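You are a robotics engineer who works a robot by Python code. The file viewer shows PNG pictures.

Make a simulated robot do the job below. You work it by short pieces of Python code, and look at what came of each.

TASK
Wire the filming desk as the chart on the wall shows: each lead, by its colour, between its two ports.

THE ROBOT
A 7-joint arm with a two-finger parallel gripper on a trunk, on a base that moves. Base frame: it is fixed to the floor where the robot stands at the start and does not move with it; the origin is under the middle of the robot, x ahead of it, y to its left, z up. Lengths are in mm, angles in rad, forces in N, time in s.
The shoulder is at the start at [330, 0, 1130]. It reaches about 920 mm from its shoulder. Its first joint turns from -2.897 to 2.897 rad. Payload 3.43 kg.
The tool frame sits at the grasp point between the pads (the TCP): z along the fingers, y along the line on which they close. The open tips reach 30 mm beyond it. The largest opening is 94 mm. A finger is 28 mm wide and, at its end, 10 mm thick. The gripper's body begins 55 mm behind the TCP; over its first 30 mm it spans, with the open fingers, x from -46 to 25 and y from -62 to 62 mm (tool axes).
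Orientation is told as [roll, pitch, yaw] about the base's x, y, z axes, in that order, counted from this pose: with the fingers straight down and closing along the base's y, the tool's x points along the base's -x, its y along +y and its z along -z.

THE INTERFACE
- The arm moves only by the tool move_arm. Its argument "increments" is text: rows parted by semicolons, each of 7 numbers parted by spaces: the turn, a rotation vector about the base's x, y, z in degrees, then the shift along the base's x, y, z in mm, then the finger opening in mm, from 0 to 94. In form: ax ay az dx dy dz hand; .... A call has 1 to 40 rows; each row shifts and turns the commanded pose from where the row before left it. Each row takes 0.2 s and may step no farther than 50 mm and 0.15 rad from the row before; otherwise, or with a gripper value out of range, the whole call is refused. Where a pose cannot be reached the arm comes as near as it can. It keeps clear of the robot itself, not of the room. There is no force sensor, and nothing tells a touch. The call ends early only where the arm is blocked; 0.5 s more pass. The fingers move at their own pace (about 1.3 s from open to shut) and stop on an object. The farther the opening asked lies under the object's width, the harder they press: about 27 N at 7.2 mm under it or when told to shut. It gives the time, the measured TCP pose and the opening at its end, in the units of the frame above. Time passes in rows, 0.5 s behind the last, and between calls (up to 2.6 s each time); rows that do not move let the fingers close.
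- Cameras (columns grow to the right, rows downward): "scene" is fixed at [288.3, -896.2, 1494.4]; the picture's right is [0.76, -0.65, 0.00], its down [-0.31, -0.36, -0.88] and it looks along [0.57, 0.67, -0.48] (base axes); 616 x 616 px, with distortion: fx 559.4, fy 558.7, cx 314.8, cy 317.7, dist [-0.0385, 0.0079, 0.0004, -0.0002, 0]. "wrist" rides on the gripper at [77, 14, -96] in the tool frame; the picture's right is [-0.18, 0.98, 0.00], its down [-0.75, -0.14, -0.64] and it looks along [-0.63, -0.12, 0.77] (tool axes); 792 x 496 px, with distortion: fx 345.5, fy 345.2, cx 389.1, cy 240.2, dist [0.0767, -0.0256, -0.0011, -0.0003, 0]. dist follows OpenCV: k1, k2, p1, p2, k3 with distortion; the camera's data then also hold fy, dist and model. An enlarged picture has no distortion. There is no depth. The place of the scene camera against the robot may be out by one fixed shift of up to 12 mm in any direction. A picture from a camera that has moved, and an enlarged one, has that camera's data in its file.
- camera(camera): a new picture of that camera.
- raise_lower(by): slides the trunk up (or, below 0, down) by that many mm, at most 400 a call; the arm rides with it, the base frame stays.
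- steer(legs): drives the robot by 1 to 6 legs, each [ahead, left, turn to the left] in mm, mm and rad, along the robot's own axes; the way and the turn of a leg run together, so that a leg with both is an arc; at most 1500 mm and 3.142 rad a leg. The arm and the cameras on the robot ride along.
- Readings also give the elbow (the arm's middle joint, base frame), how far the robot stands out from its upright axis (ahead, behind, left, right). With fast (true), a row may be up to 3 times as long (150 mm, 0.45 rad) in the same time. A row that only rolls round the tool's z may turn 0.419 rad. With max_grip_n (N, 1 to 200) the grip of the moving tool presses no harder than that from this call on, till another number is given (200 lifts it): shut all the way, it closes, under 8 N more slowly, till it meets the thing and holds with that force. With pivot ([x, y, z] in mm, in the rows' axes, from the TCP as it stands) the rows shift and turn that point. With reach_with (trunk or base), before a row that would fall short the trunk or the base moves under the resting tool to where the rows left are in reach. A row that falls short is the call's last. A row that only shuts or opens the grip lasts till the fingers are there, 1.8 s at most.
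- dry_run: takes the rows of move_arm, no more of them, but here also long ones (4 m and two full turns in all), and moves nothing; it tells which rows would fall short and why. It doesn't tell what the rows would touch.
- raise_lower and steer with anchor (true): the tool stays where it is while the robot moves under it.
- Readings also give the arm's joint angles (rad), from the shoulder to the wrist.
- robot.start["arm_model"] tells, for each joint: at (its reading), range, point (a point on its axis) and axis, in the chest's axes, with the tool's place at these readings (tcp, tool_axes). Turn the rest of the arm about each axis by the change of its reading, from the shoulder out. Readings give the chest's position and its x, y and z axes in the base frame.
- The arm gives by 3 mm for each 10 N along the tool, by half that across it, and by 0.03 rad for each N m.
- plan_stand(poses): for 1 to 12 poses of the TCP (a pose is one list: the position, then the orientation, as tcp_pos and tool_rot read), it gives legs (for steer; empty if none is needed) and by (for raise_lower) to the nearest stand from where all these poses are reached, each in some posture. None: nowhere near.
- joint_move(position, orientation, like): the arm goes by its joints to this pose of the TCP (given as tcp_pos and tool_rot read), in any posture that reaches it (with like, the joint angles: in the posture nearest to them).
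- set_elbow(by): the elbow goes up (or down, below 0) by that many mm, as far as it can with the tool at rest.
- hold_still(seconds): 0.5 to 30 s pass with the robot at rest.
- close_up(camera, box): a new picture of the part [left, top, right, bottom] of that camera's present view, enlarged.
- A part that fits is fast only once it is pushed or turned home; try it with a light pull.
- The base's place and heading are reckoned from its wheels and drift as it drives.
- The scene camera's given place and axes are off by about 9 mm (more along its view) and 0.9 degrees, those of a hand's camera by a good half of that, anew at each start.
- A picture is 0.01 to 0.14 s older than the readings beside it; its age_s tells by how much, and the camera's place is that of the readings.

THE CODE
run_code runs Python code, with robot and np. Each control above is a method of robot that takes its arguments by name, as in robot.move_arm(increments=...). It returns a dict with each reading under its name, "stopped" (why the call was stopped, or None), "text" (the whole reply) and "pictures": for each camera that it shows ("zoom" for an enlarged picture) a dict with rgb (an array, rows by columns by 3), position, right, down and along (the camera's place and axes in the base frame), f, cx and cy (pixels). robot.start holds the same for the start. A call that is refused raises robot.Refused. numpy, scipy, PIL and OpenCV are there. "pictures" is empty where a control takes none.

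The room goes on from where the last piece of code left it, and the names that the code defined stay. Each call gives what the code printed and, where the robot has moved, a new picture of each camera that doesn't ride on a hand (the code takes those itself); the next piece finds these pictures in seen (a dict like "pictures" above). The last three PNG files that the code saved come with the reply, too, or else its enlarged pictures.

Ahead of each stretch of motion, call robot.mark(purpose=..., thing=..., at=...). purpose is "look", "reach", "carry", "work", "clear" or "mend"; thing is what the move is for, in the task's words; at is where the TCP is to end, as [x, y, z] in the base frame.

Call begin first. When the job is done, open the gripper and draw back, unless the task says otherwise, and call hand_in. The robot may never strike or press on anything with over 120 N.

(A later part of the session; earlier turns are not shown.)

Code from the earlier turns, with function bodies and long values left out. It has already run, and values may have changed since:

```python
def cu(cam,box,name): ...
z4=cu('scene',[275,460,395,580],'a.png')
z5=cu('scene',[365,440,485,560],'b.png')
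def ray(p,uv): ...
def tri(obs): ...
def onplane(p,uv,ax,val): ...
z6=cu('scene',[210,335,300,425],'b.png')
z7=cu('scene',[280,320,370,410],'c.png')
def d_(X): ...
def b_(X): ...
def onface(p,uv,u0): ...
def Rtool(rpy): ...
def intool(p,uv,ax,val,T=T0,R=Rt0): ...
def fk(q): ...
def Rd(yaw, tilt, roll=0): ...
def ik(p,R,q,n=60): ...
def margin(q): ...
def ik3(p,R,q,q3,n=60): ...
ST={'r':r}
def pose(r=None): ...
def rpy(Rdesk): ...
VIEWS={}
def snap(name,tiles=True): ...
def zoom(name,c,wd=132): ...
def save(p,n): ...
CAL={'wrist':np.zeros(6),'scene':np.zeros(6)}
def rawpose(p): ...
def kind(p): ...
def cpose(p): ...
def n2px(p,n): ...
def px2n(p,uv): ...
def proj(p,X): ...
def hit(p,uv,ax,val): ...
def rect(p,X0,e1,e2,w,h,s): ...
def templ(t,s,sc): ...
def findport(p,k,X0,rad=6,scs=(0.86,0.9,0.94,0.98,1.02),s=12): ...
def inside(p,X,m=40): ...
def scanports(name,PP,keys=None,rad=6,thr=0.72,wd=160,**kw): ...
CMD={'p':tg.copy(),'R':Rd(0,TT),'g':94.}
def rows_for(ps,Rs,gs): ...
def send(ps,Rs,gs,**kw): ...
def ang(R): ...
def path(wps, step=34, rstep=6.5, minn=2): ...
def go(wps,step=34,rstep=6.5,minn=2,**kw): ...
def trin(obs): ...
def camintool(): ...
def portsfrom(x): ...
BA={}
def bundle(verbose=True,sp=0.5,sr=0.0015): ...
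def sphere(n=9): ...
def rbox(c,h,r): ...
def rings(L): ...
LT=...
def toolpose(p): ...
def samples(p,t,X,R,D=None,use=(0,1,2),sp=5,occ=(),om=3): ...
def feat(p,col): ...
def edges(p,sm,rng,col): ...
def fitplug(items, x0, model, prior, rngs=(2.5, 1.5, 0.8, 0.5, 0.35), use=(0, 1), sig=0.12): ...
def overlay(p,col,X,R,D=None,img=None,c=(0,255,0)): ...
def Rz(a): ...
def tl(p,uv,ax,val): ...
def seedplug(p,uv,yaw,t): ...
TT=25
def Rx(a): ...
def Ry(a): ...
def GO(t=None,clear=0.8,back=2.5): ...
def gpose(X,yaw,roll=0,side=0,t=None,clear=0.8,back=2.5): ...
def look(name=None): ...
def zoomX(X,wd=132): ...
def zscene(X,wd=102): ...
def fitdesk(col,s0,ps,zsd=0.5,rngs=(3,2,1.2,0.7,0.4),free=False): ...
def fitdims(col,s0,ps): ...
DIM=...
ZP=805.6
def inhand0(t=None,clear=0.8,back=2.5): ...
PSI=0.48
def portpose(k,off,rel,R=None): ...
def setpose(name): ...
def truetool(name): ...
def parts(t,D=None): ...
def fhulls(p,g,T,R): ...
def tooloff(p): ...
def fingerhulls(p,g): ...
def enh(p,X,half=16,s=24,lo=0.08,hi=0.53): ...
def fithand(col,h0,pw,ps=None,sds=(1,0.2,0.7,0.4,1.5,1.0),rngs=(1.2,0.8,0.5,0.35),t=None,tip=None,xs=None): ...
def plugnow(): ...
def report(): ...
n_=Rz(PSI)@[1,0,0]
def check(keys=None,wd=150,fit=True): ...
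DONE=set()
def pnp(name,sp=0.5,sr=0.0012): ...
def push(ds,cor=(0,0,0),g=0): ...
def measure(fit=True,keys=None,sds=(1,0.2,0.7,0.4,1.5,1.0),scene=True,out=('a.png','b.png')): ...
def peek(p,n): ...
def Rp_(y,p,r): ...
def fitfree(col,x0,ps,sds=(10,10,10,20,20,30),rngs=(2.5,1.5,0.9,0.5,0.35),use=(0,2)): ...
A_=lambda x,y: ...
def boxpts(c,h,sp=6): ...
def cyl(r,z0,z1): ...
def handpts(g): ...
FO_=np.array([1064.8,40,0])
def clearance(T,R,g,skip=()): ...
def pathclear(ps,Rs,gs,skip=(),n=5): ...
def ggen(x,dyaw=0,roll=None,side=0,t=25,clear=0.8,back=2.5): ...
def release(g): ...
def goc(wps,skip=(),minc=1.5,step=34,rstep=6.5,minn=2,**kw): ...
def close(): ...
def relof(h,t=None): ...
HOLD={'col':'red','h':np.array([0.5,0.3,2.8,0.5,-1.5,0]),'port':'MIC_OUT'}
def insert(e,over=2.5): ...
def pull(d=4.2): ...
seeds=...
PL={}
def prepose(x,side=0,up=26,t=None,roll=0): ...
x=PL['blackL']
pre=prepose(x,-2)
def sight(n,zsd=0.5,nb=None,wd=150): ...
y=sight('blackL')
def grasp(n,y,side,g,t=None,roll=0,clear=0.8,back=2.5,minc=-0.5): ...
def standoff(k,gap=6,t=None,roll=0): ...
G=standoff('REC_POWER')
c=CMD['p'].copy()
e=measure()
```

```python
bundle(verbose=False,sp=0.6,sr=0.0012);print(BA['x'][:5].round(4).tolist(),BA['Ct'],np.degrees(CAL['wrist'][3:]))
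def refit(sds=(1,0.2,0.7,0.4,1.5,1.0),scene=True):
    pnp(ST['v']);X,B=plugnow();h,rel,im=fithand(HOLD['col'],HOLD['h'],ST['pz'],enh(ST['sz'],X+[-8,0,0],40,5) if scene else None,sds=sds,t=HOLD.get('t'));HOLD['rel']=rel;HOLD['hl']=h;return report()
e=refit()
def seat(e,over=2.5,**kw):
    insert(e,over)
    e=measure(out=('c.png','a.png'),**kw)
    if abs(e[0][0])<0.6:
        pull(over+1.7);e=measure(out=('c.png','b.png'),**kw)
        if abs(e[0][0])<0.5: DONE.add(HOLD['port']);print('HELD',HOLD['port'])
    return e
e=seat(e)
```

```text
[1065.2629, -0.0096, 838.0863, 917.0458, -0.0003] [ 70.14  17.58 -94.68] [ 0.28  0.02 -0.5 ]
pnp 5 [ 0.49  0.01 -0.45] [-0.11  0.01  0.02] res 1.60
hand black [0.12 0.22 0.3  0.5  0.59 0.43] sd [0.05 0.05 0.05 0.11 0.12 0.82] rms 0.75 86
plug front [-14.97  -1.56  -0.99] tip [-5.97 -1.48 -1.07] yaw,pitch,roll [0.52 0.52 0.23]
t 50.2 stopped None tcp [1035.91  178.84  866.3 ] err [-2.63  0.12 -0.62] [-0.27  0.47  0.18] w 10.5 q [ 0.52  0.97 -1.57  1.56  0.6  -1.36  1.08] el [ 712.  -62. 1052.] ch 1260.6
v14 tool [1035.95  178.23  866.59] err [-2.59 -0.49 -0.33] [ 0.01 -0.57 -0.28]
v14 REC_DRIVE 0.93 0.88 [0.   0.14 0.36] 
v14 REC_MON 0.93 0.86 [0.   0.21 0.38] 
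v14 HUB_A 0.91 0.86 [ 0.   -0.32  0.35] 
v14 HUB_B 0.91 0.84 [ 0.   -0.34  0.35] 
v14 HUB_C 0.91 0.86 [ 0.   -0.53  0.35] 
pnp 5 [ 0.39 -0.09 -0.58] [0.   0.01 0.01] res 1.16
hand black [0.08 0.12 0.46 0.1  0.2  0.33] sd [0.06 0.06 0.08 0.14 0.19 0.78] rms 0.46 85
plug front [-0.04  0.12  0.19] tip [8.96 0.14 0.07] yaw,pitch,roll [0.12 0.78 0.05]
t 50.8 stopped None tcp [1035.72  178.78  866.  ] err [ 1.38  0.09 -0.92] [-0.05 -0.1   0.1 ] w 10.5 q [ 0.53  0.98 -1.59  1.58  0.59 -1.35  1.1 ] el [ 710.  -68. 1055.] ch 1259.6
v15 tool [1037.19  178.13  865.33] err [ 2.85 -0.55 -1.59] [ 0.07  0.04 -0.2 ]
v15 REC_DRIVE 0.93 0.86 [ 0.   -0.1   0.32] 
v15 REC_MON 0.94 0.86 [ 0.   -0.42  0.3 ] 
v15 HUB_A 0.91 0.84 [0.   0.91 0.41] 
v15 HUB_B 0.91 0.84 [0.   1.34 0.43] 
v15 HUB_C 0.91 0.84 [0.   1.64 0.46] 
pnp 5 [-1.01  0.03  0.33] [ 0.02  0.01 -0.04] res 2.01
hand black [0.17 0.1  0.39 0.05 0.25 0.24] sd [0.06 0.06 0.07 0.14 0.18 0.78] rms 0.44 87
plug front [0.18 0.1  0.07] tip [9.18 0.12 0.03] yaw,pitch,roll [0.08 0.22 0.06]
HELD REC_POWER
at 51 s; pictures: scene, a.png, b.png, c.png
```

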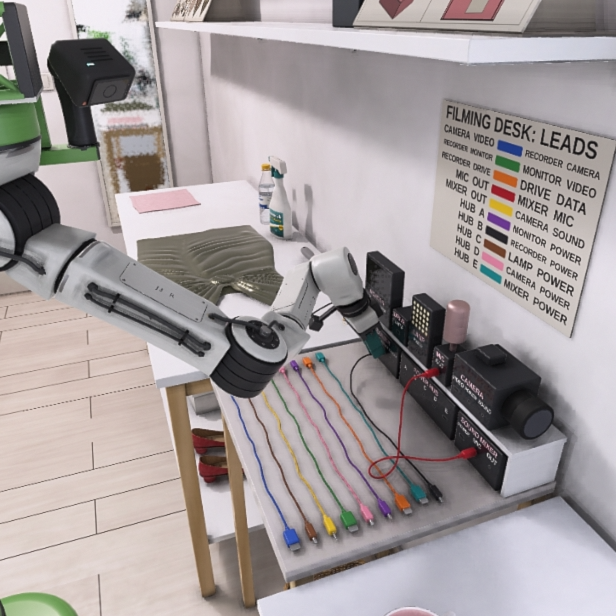

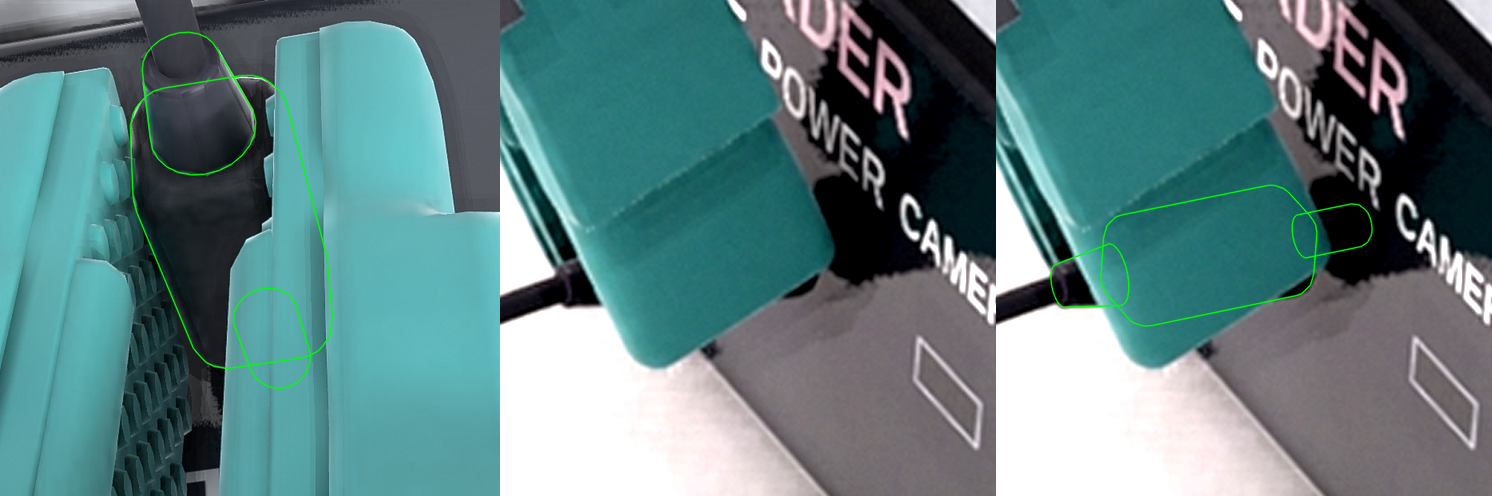

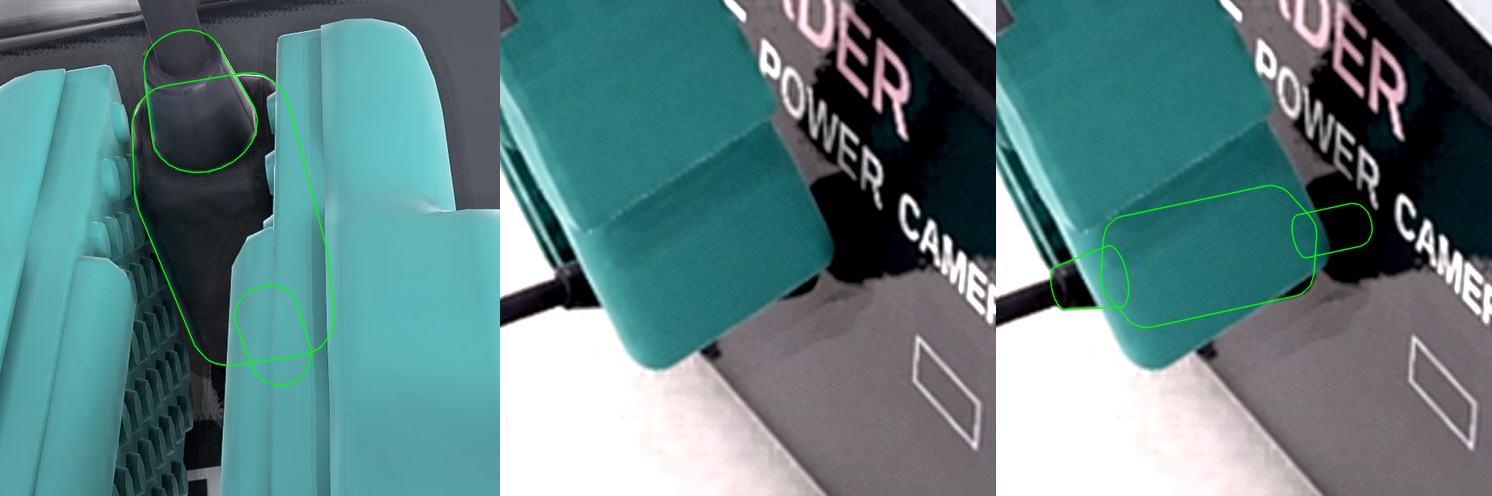

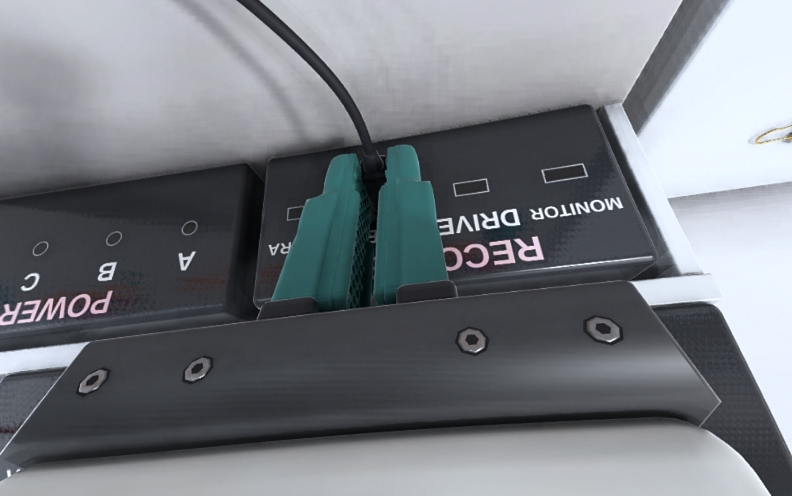

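```python
s1=cu('scene',[340,350,510,520],'a.png')
sz=zscene(np.r_[PL['blackR'][:2],ZP]+[-20,20,0]);x,ims=fitdesk('black',PL['blackR'],[sz],zsd=0.05);PL['blackR']=x[:3];save(ims[0],'b.png')
```

```text
fit black [ 975.84 -206.57  -89.54  805.6    -0.39    0.08] sd [0.06 0.07 0.2  0.05 0.21 0.29] rms 0.84 109
at 51 s; pictures: a.png, b.png
```

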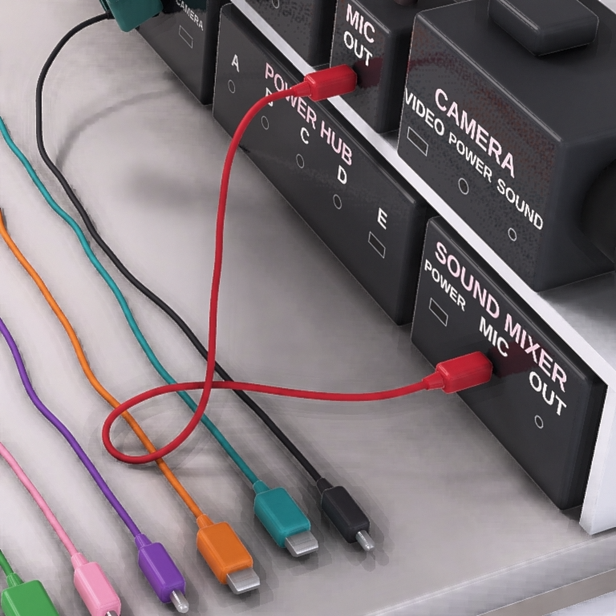

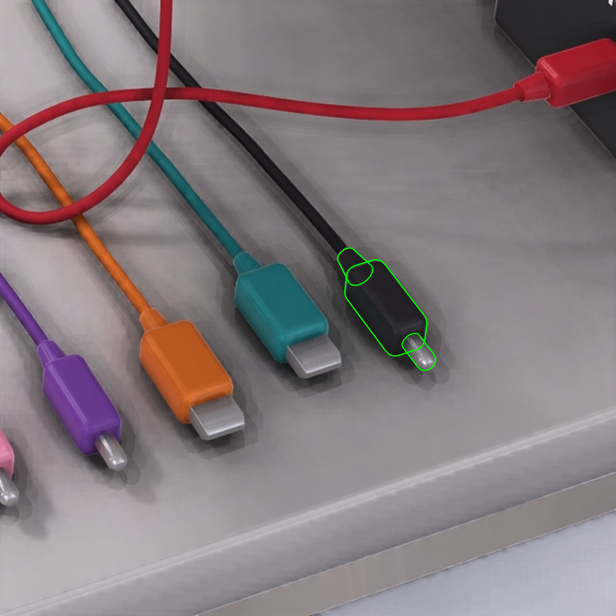

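```python
x=PL['blackR'];pre=prepose(x,2);c=CMD['p'].copy()
robot.mark(purpose='clear',thing='black lead at RECORDER POWER',at=list(b_(c+[-9,0,20])))
release(21)
robot.mark(purpose='reach',thing='black lead, right plug',at=list(b_(pre)))
goc([(c+[-10,0,22],(PSI,TT),21),((995,110,935),(-15,TT),21),((978,-20,965),(-52,TT),20.3),((977,-135,915),(-84,TT),20.3),(pre,(x[2],TT),20.3)],skip=('REC_POWER',),step=38)
y=sight('blackR')
```

```text
t 51.8 stopped None tcp [1036.42  178.6   866.6 ] err [ 1.08 -0.09 -0.32] [-0.05 -0.1   0.1 ] w 20.7 q [ 0.53  0.98 -1.59  1.58  0.59 -1.35  1.1 ] el [ 710.  -68. 1055.] ch 1259.8
clear [(2.9, 'tip', 'rack', 0), (9.9, 'motor', 'monitor', 0), (10.6, 'motor', 'drive', 0), (13.0, 'fing', 'rack', 0), (15.8, 'fing', 'drive', 0)] of 17
t 55.7 stopped None tcp [ 977.3  -170.14  858.8 ] err [-0.24 -1.45 -0.71] [ 0.19  0.16 -0.23] w 20.7 q [ 0.86  0.87 -1.34  1.38  0.44 -1.79  1.94] el [ 639. -139. 1028.] ch 1261.9
v16 tool [ 977.03 -168.56  858.01] err [-0.51  0.13 -1.5 ] [-0.27 -0.13 -0.17]
fit black [ 975.98 -208.17  -89.61  805.37   -0.27   -0.03] sd [0.04 0.27 0.12 0.2  0.25 0.26] rms 0.62 110
tool-relative; was [ 975.84 -206.57  -89.54]
at 56 s; pictures: scene, a.png, b.png
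```

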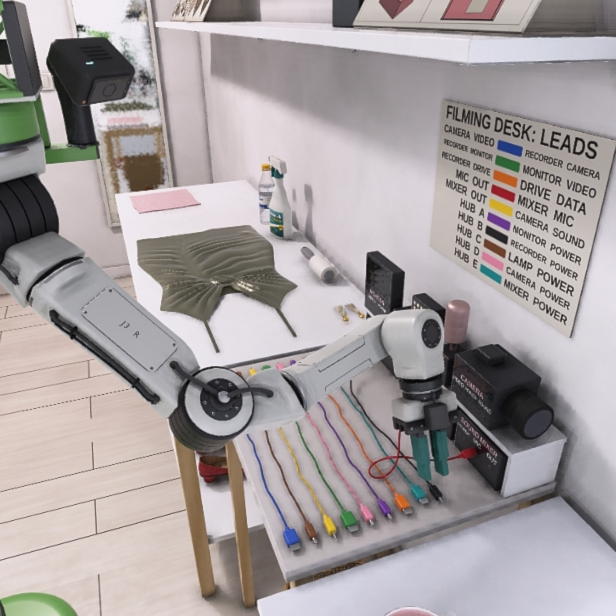

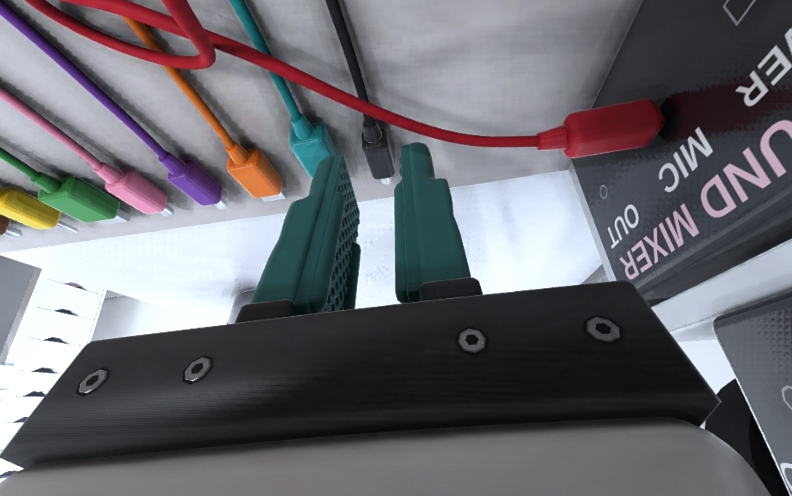

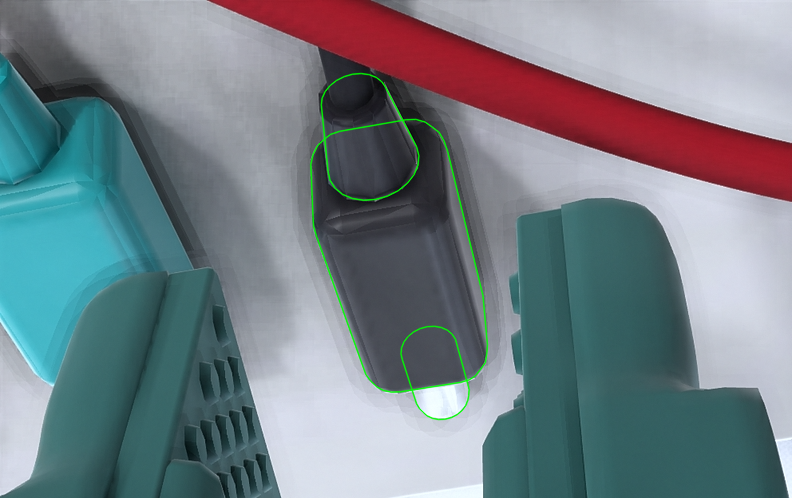

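```python
def grasp(n,y,side,g,t=None,roll=0,clear=0.8,back=2.5,minc=-0.5):
    X=np.array([y[0],y[1],y[3]])-(ST['T']-CMD['p'])
    G=gpose(X,y[2],roll,side,t,clear,back);tt=TT if t is None else t
    goc([(G+Rz(y[2])@[-2,0,9],(y[2],tt,roll),g),(G,(y[2],tt,roll),g)],step=13,minc=minc)
    r=close();HOLD.clear();h=np.array([0,0.2,0.2,0.4,0,0]);HOLD.update(col=n[:-1],h=h+[back-2.5,0,0.8-clear,0,0,0],t=t);HOLD['rel']=relof(HOLD['h'],t);return r
y[3]-=0.3;y[1]+=0.3
grasp('blackR',y,2,20.3)
assert 9.5<ST['r']['gripper_width']<12.5
G=standoff('HUB_B');c=CMD['p'].copy()
robot.mark(purpose='carry',thing='black lead to HUB B',at=list(b_(G)))
goc([(c+[-2,0,18],(-90,TT),0),((930,-178,856),(-97,TT),0),((880,-166,858),(-102,TT),0),((845,-130,868),(-98,TT),0)],minc=-0.5,step=28)
look();save(VIEWS[ST['v']]['full'],'a.png');s1=cu('scene',[290,330,510,550],'b.png')
```

```text
clear [(1.8, 'tip', 'desk', 4), (20.1, 'cam', 'MIC_OUT_r', 2), (25.6, 'fing', 'desk', 4), (27.6, 'cam', 'MIC_OUT', 2), (30.0, 'fing', 'MIX_MIC_r', 2)] of 4
t 56.8 stopped None tcp [ 977.93 -181.26  834.3 ] err [-0.37 -1.14 -0.17] [ 0.19  0.11 -0.01] w 20.7 q [ 0.85  0.85 -1.35  1.31  0.42 -1.72  1.92] el [ 640. -134. 1025.] ch 1261.9
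t 57.8 stopped None tcp [ 978.06 -181.32  834.  ] err [-0.24 -1.2  -0.47] [ 0.19  0.11 -0.01] w 10.9 q [ 0.85  0.85 -1.35  1.31  0.42 -1.72  1.92] el [ 639. -135. 1026.] ch 1261.8
clear [(1.8, 'tip', 'desk', 0), (20.4, 'cam', 'MIC_OUT_r', 1), (25.6, 'fing', 'desk', 0), (27.8, 'cam', 'MIC_OUT', 1), (34.6, 'fing', 'MIX_MIC_r', 0)] of 8
t 59.8 stopped None tcp [ 844.64 -131.83  867.5 ] err [-0.36 -1.83 -0.5 ] [-0.07  0.22 -0.1 ] w 10.9 q [ 1.23  0.89 -1.74  1.95  0.58 -2.01  2.37] el [ 556. -202. 1018.] ch 1259.9
v17 tool [ 844.39 -129.57  867.35] err [-0.61  0.43 -0.65] [-0.19  0.1  -0.21]
at 60 s; pictures: scene, a.png, b.png
```

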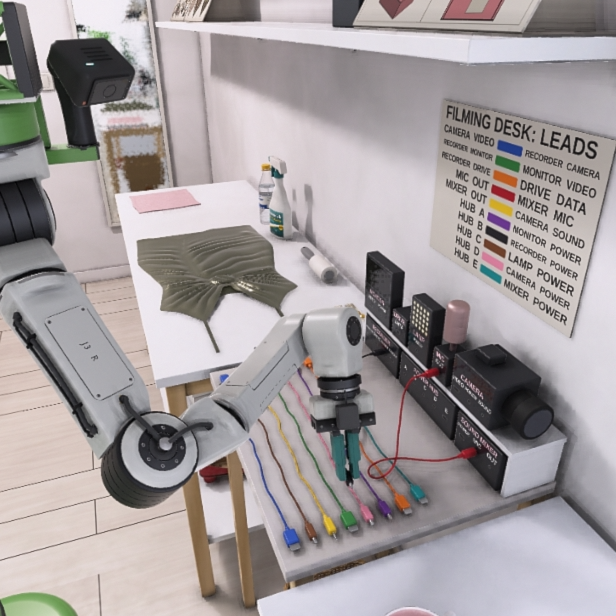

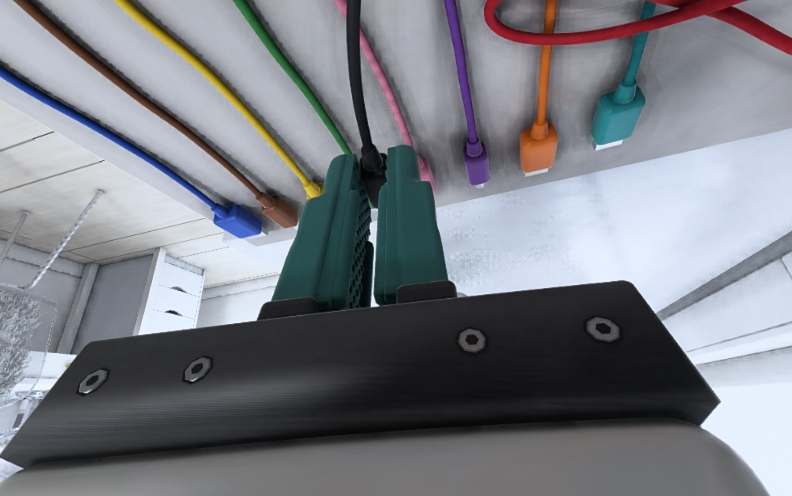

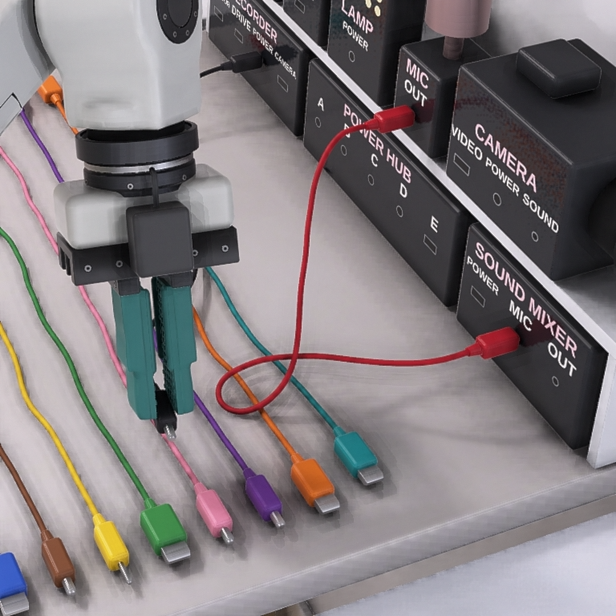

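```python
goc([((865,-60,885),(-62,TT),0),((925,25,885),(-15,TT),0),(G+[-14,0,3],(PSI,TT),0),(G,(PSI,TT),0)])
e=measure()
```

```text
clear [(17.0, 'tip', 'rack', 18), (23.9, 'motor', 'lamp', 18), (27.0, 'fing', 'rack', 18), (28.1, 'rail', 'MIC_OUT_r', 18), (28.9, 'fing', 'lamp', 18)] of 18
t 63.8 stopped None tcp [1022.48   45.09  864.4 ] err [ 0.05 -0.7  -1.39] [ 0.16 -0.09 -0.14] w 10.9 q [ 0.82  1.3  -1.98  1.72  0.79 -1.03  1.21] el [ 693. -177. 1147.] ch 1261.5
v18 tool [1021.38   44.93  864.03] err [-1.05 -0.86 -1.76] [0.   0.03 0.17]
v18 HUB_A 0.93 0.86 [ 0.    0.01 -0.46] 
v18 HUB_D 0.91 0.84 [ 0.    0.11 -0.45] 
v18 REC_CAM 0.94 0.86 [ 0.   -0.05 -0.47] 
v18 HUB_E 0.93 0.86 [ 0.    0.11 -0.47] 
v18 MIX_POWER 0.91 0.86 [ 0.    0.18 -0.5 ] 
pnp 5 [-0.15 -0.    0.49] [-0.   -0.02 -0.  ] res 0.98
hand black [-1.14  0.07  0.2   0.03 -0.09  1.25] sd [0.06 0.05 0.06 0.11 0.13 0.74] rms 0.69 85
plug front [-17.3   -0.91  -1.21] tip [-8.3  -0.91 -1.19] yaw,pitch,roll [ 0.03 -0.14  1.41]
at 64 s; pictures: scene, b.png, a.png
```

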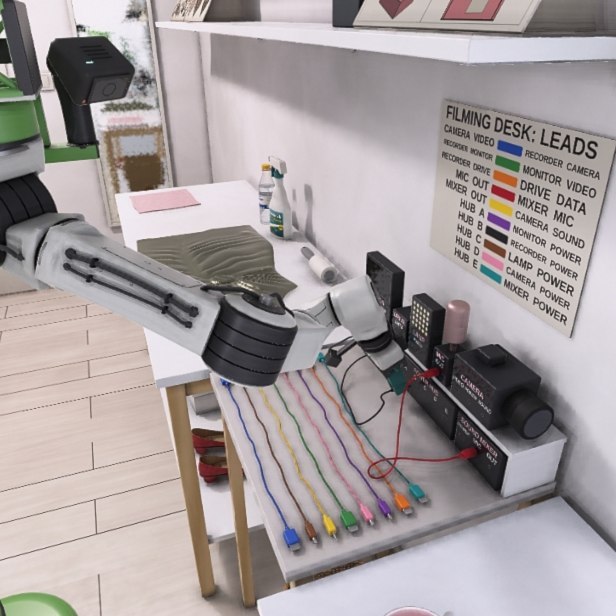

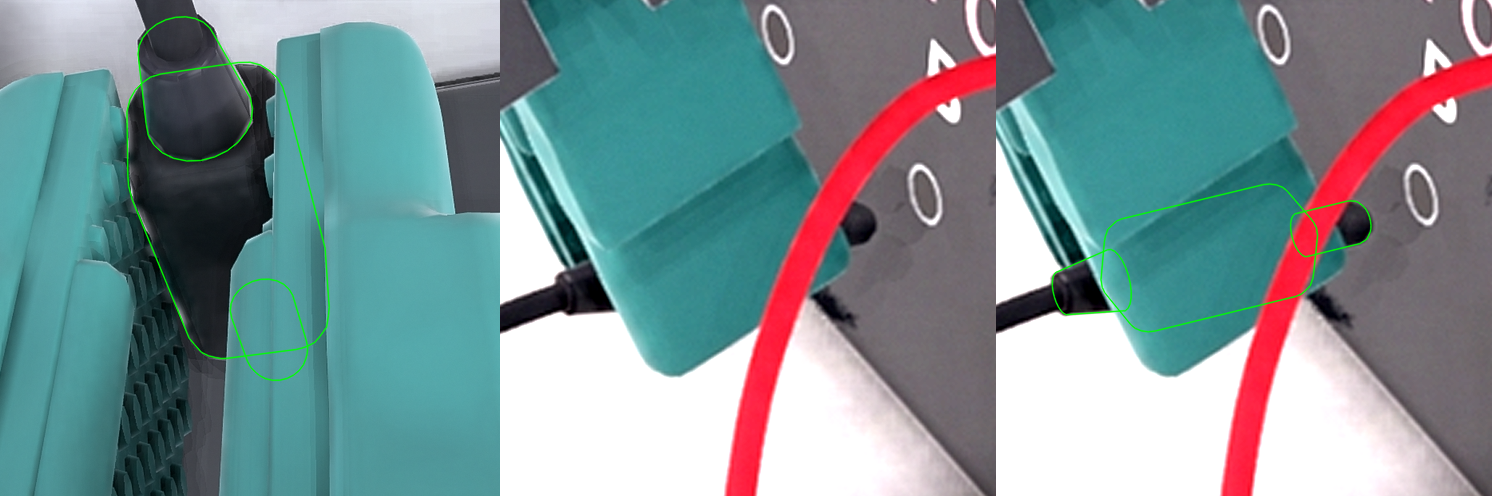

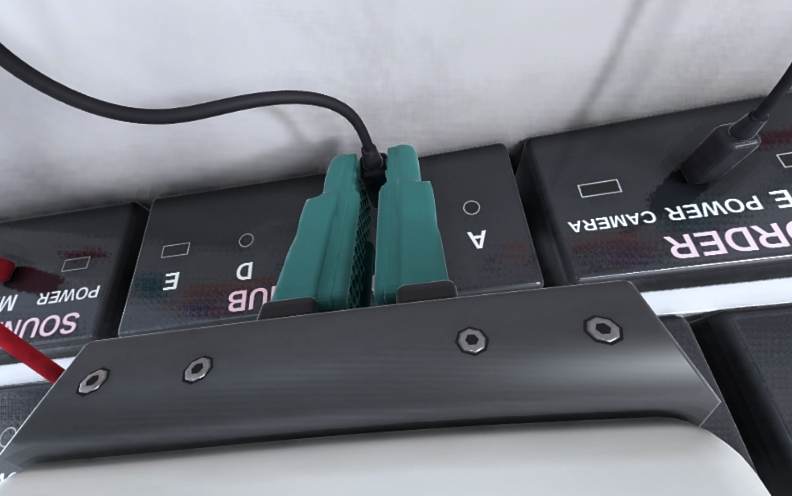

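```python
s1=cu('scene',[310,325,440,455],'a.png')
```

```text
at 64 s; pictures: a.png
```

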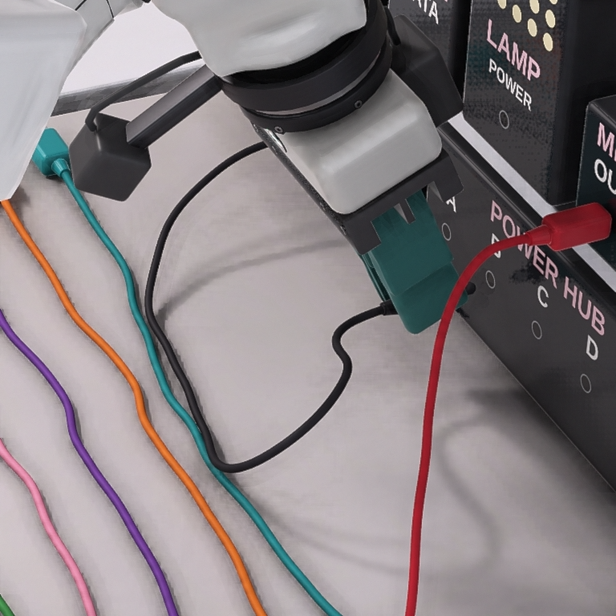

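```python
e=seat(e)
s1=cu('scene',[300,330,520,550],'c.png')
```

```text
t 65.5 stopped None tcp [1038.3    46.21  865.7 ] err [-3.92 -0.66 -1.29] [ 0.15  0.54 -0.14] w 10.9 q [ 0.77  1.3  -1.95  1.65  0.84 -1.02  1.17] el [ 702. -166. 1150.] ch 1261.5
v19 tool [1038.82   47.59  866.5 ] err [-3.41  0.73 -0.49] [-0.07 -0.62  0.11]
v19 HUB_A 0.93 0.86 [0.   1.39 0.81] 
v19 HUB_D 0.91 0.84 [0.   1.79 0.9 ] 
v19 REC_CAM 0.93 0.86 [0.   1.22 0.76] 
v19 HUB_E 0.92 0.86 [0.   1.92 0.91] 
v19 MIX_POWER 0.88 0.86 [0.   2.23 0.92] 
pnp 5 [-0.36 -1.33 -0.49] [ 0.01  0.03 -0.05] res 2.67
hand black [-1.36  0.12  0.61  0.03 -0.8   1.3 ] sd [0.07 0.08 0.12 0.17 0.24 0.76] rms 0.48 86
plug front [-0.69  0.18  0.28] tip [8.31 0.16 0.3 ] yaw,pitch,roll [-0.1  -0.16  1.42]
at 65 s; pictures: scene, a.png, c.png
```

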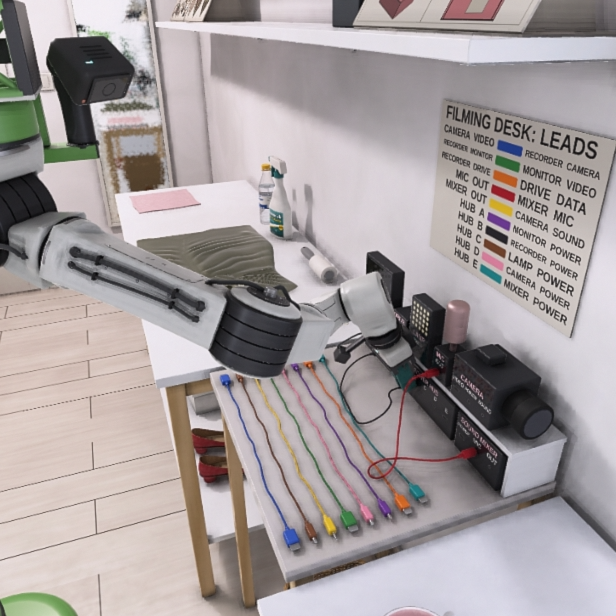

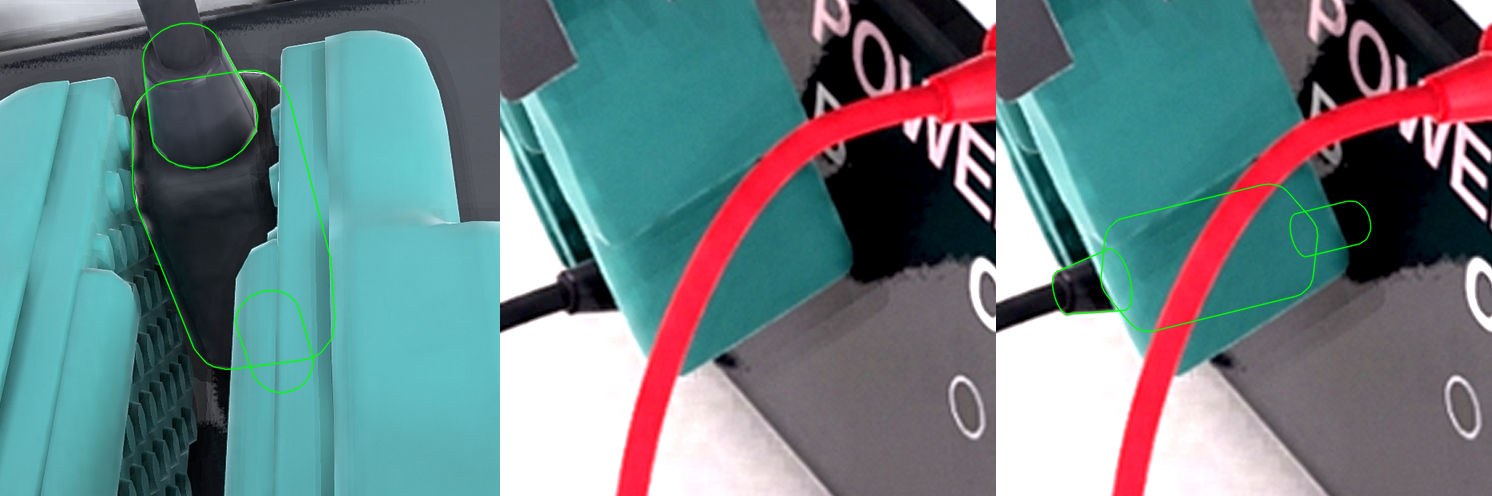

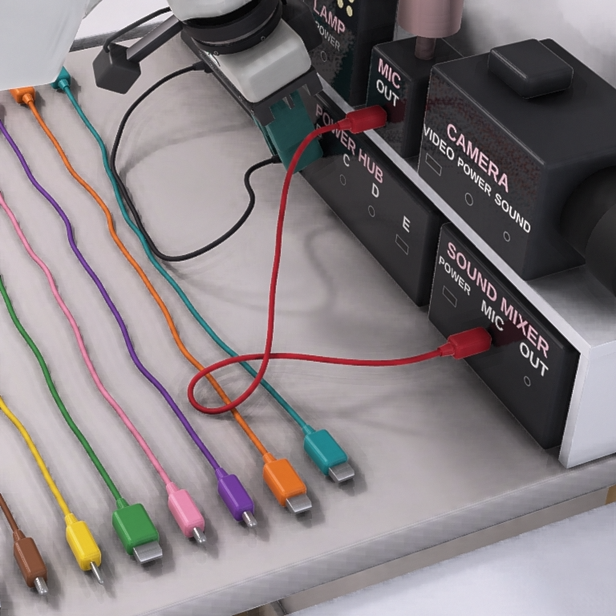

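```python
print(tooloff(VIEWS[ST['v']]['full'])[0])
push([1.0,1.6])
e=measure(out=('c.png','a.png'));print(tooloff(VIEWS[ST['v']]['full'])[0])
```

```text
[1038.41   46.18  865.96]
t 65.9 stopped None tcp [1039.19   46.1   866.  ] err [-4.63 -0.78 -0.99] [ 0.05  0.54 -0.19] w 10.9 q [ 0.77  1.3  -1.95  1.65  0.84 -1.02  1.17] el [ 704. -165. 1150.] ch 1261.7
v20 tool [1039.54   47.19  866.03] err [-4.28  0.31 -0.96] [-0.12 -0.65  0.15]
v20 HUB_A 0.93 0.86 [0.   1.01 0.29] 
v20 HUB_D 0.91 0.84 [0.   1.26 0.24] 
v20 REC_CAM 0.93 0.86 [0.   0.92 0.32] 
v20 HUB_E 0.92 0.86 [0.   1.35 0.19] 
v20 MIX_POWER 0.89 0.86 [0.   1.61 0.14] 
pnp 5 [-0.22 -0.81 -0.1 ] [-0.07  0.01 -0.05] res 1.63
hand black [-1.47  0.14  0.66  0.02 -0.7   1.23] sd [0.07 0.08 0.12 0.17 0.23 0.77] rms 0.50 86
plug front [0.08 0.19 0.31] tip [9.08 0.16 0.32] yaw,pitch,roll [-0.14 -0.04  1.32]
[1039.3    46.21  865.94]
at 66 s; pictures: scene, a.png, c.png
```

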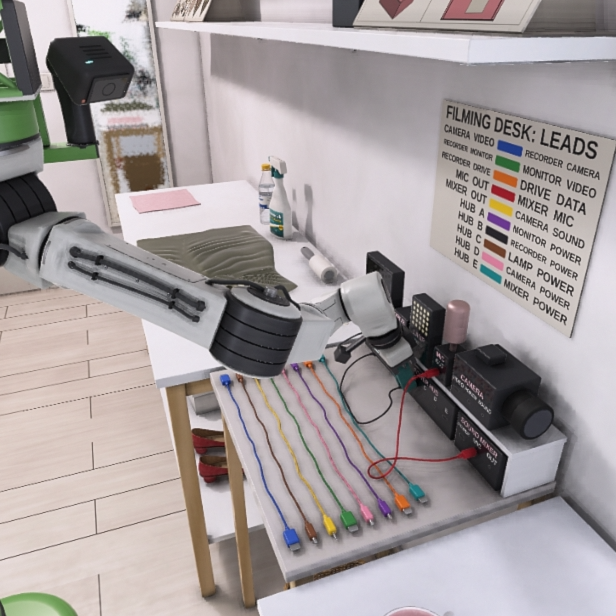

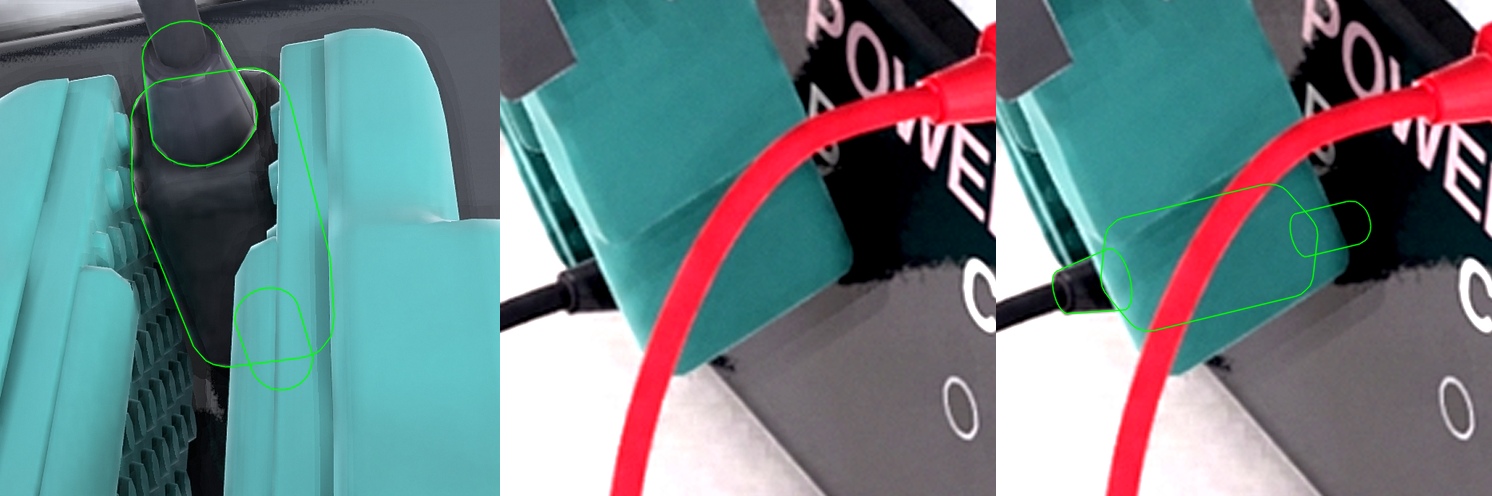

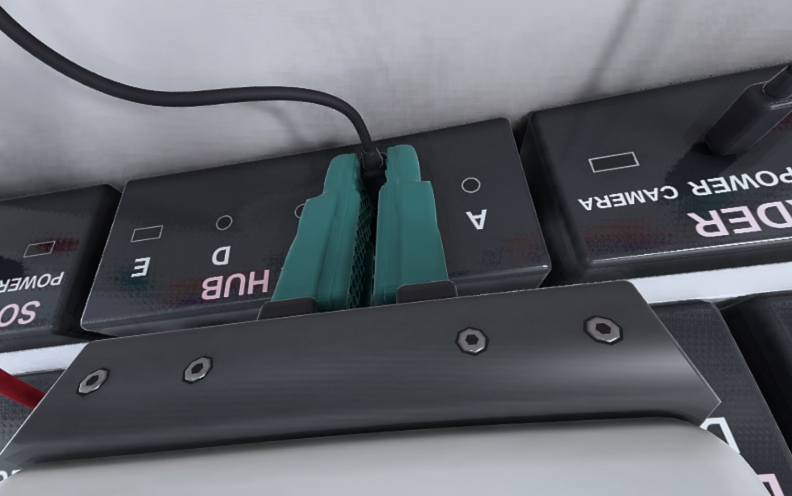

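```python
pull(5.7);e=measure(out=('c.png','a.png'))
if abs(e[0][0])<0.5: DONE.add('HUB_B');print('HELD')
s1=cu('scene',[290,330,440,480],'c.png')
```

```text
t 66.5 stopped None tcp [1039.     46.03  865.8 ] err [ 0.88 -0.8  -1.19] [ 0.26  0.19 -0.1 ] w 10.9 q [ 0.78  1.3  -1.95  1.66  0.83 -1.02  1.17] el [ 703. -168. 1148.] ch 1261.4
v21 tool [1039.89   45.72  865.49] err [ 1.76 -1.12 -1.5 ] [-0.1  -0.16  0.06]
v21 HUB_A 0.92 0.84 [ 0.   -0.58  0.31] 
v21 HUB_D 0.91 0.84 [0.   0.15 0.43] 
v21 REC_CAM 0.94 0.86 [ 0.   -0.95  0.24] 
v21 HUB_E 0.92 0.86 [0.   0.37 0.45] 
v21 MIX_POWER 0.88 0.86 [0.   0.76 0.46] 
pnp 5 [-0.81  0.41  0.23] [ 0.05  0.01 -0.01] res 1.62
hand black [-1.39  0.14  0.59  0.05 -0.71  1.43] sd [0.07 0.09 0.13 0.18 0.27 0.81] rms 0.45 86
plug front [0.17 0.16 0.22] tip [9.17 0.15 0.31] yaw,pitch,roll [-0.05 -0.55  1.54]
HELD
at 67 s; pictures: scene, a.png, c.png
```

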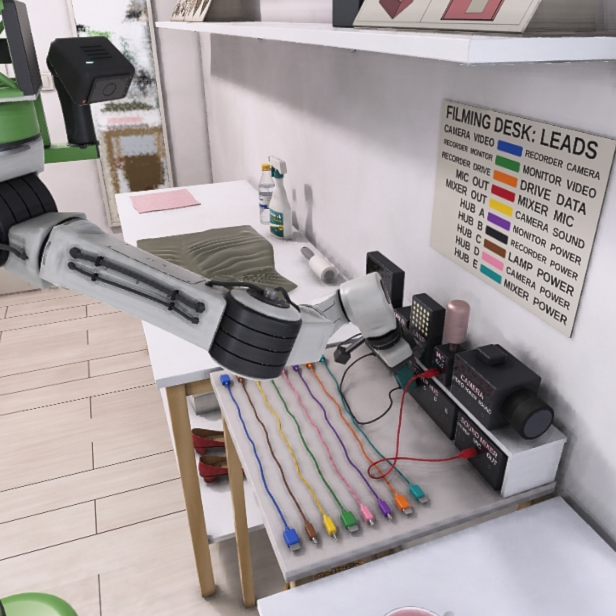

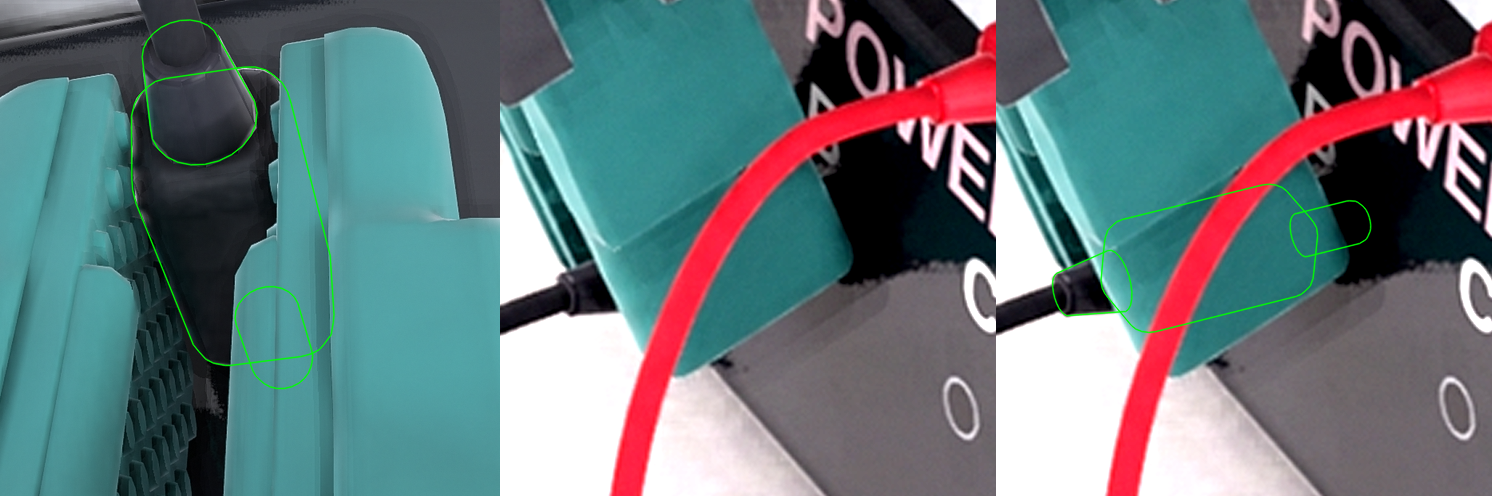

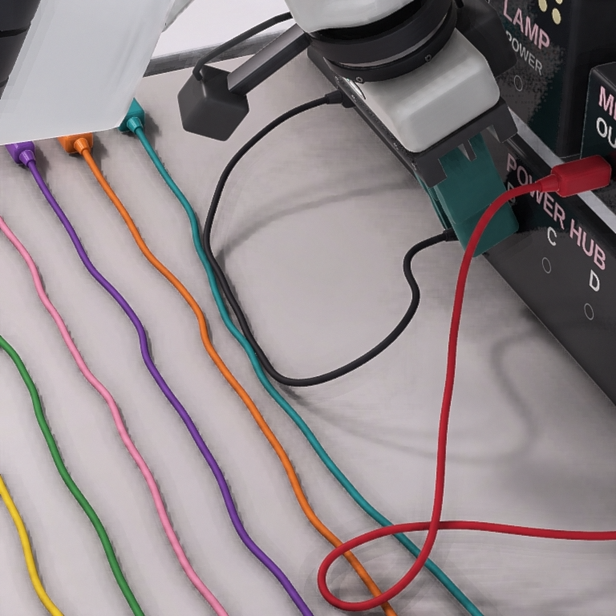

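```python
def refresh(n,show='c.png',off=(0,0,0)):
    sz=zscene(np.r_[PL[n][:2],ZP]+off);x,ims=fitdesk(n[:-1],PL[n],[sz],zsd=0.05);PL[n]=x[:3];save(ims[0],show);return PL[n]
def leave(g):
    robot.mark(purpose='clear',thing='%s lead at %s'%(HOLD['col'],HOLD['port'].replace('_',' ')),at=list(b_(CMD['p']+[-9,0,20])));release(g)
x=refresh('tealR');pre=prepose(x,0.7);c=CMD['p'].copy()
leave(22)
robot.mark(purpose='reach',thing='teal lead, right plug',at=list(b_(pre)))
goc([(c+[-10,0,24],(PSI,TT),22),((990,35,940),(-15,TT),23),((958,-40,955),(-52,TT),24),((949,-135,905),(-84,TT),24),(pre,(x[2],TT),24)],skip=('HUB_B',),step=38)
y=sight('tealR')
```

```text
fit teal [ 948.22 -196.03  -86.07  805.6     0.11   -0.05] sd [0.05 0.08 0.18 0.05 0.23 0.28] rms 0.46 108
t 67.4 stopped None tcp [1039.38   46.16  866.9 ] err [ 0.25 -0.68 -0.09] [ 0.21  0.31 -0.06] w 21.8 q [ 0.78  1.3  -1.95  1.65  0.83 -1.02  1.17] el [ 703. -168. 1148.] ch 1261.5
clear [(0.2, 'tip', 'rack', 0), (7.2, 'motor', 'lamp', 0), (10.3, 'fing', 'rack', 0), (13.2, 'fing', 'lamp', 0), (14.2, 'tip', 'lamp', 1)] of 17
Traceback (most recent call last):
  File "code54", line 9, in <module>
    goc([(c+[-10,0,24],(PSI,TT),22),((990,35,940),(-15,TT),23),((958,-40,955),(-52,TT),24),((949,-135,905),(-84,TT),24),(pre,(x[2],TT),24)],skip=('HUB_B',),step=38)
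    ~~~^^^^^^^^^^^^^^^^^^^^^^^^^^^^^^^^^^^^^^^^^^^^^^^^^^^^^^^^^^^^^^^^^^^^^^^^^^^^^^^^^^^^^^^^^^^^^^^^^^^^^^^^^^^^^^^^^^^^^^^^^^^^^^^^^^^^^^^^^^^^^^^^^^^^^^^^^^^^^
  File "code39", line 7, in goc
    assert o[0][0]>minc,'too close'
           ^^^^^^^^^^^^
AssertionError: too close
at 67 s; pictures: scene, c.png
```

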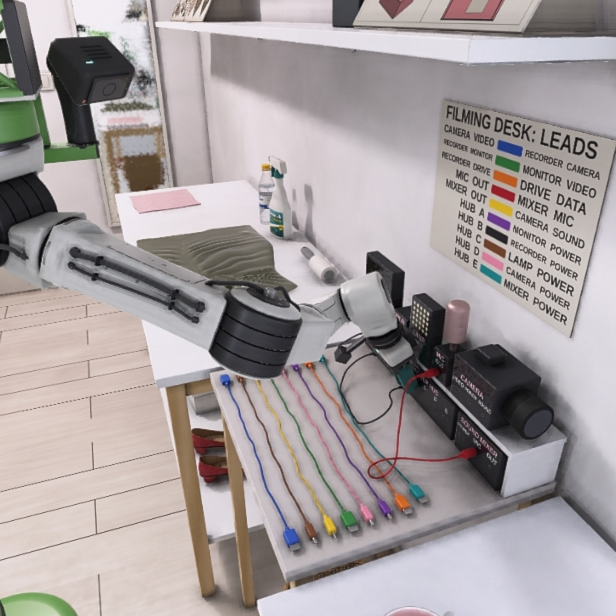

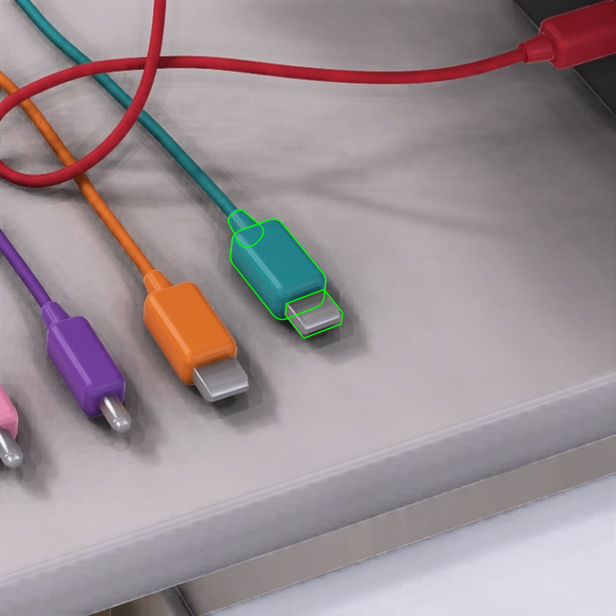

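```python
FO_[0]=BA['x'][0];PSI=float(-np.degrees(BA['x'][1]));QF=Rz(PSI);n_=QF@[1,0,0];print(PSI)
def pathclear(ps,Rs,gs,skip=(),n=5):
    best={}
    for i,(p,R,g) in enumerate(zip(ps,Rs,gs)):
        for d,a,b in clearance(p,R,max(g,ST['r']['gripper_width'] if g<1 else 0),skip)[:8]:
            if (a,b) not in best or d<best[(a,b)][0]: best[(a,b)]=(d,i)
    o=sorted([(d,a,b,i) for (a,b),(d,i) in best.items()])[:n];print('clear',o,'of',len(ps));return o
goc([(c+[-10,0,24],(PSI,TT),22),((990,35,940),(-15,TT),23),((958,-40,955),(-52,TT),24),((949,-135,905),(-82,TT),24),(pre,(x[2],TT),24)],skip=('HUB_B',),step=38)
y=sight('tealR')
```

```text
0.5473082495026199
clear [(6.1, 'tip', 'rack', 0), (13.0, 'motor', 'lamp', 0), (14.7, 'tip', 'lamp', 0), (16.1, 'fing', 'lamp', 0), (16.1, 'fing', 'rack', 0)] of 17
t 71.2 stopped None tcp [ 946.4  -158.86  858.7 ] err [ 0.08 -0.66 -0.81] [-0.04  0.05 -0.09] w 23.6 q [ 1.01  1.2  -1.86  1.63  0.83 -1.61  2.27] el [ 637. -214. 1115.] ch 1258.6
v22 tool [ 945.4  -158.93  858.55] err [-0.93 -0.73 -0.96] [-0.07 -0.1  -0.14]
fit teal [ 947.66 -196.08  -86.1   806.78   -0.14    0.07] sd [0.03 0.2  0.11 0.16 0.25 0.25] rms 0.52 114
tool-relative; was [ 948.22 -196.03  -86.07]
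at 71 s; pictures: scene, a.png, b.png
```

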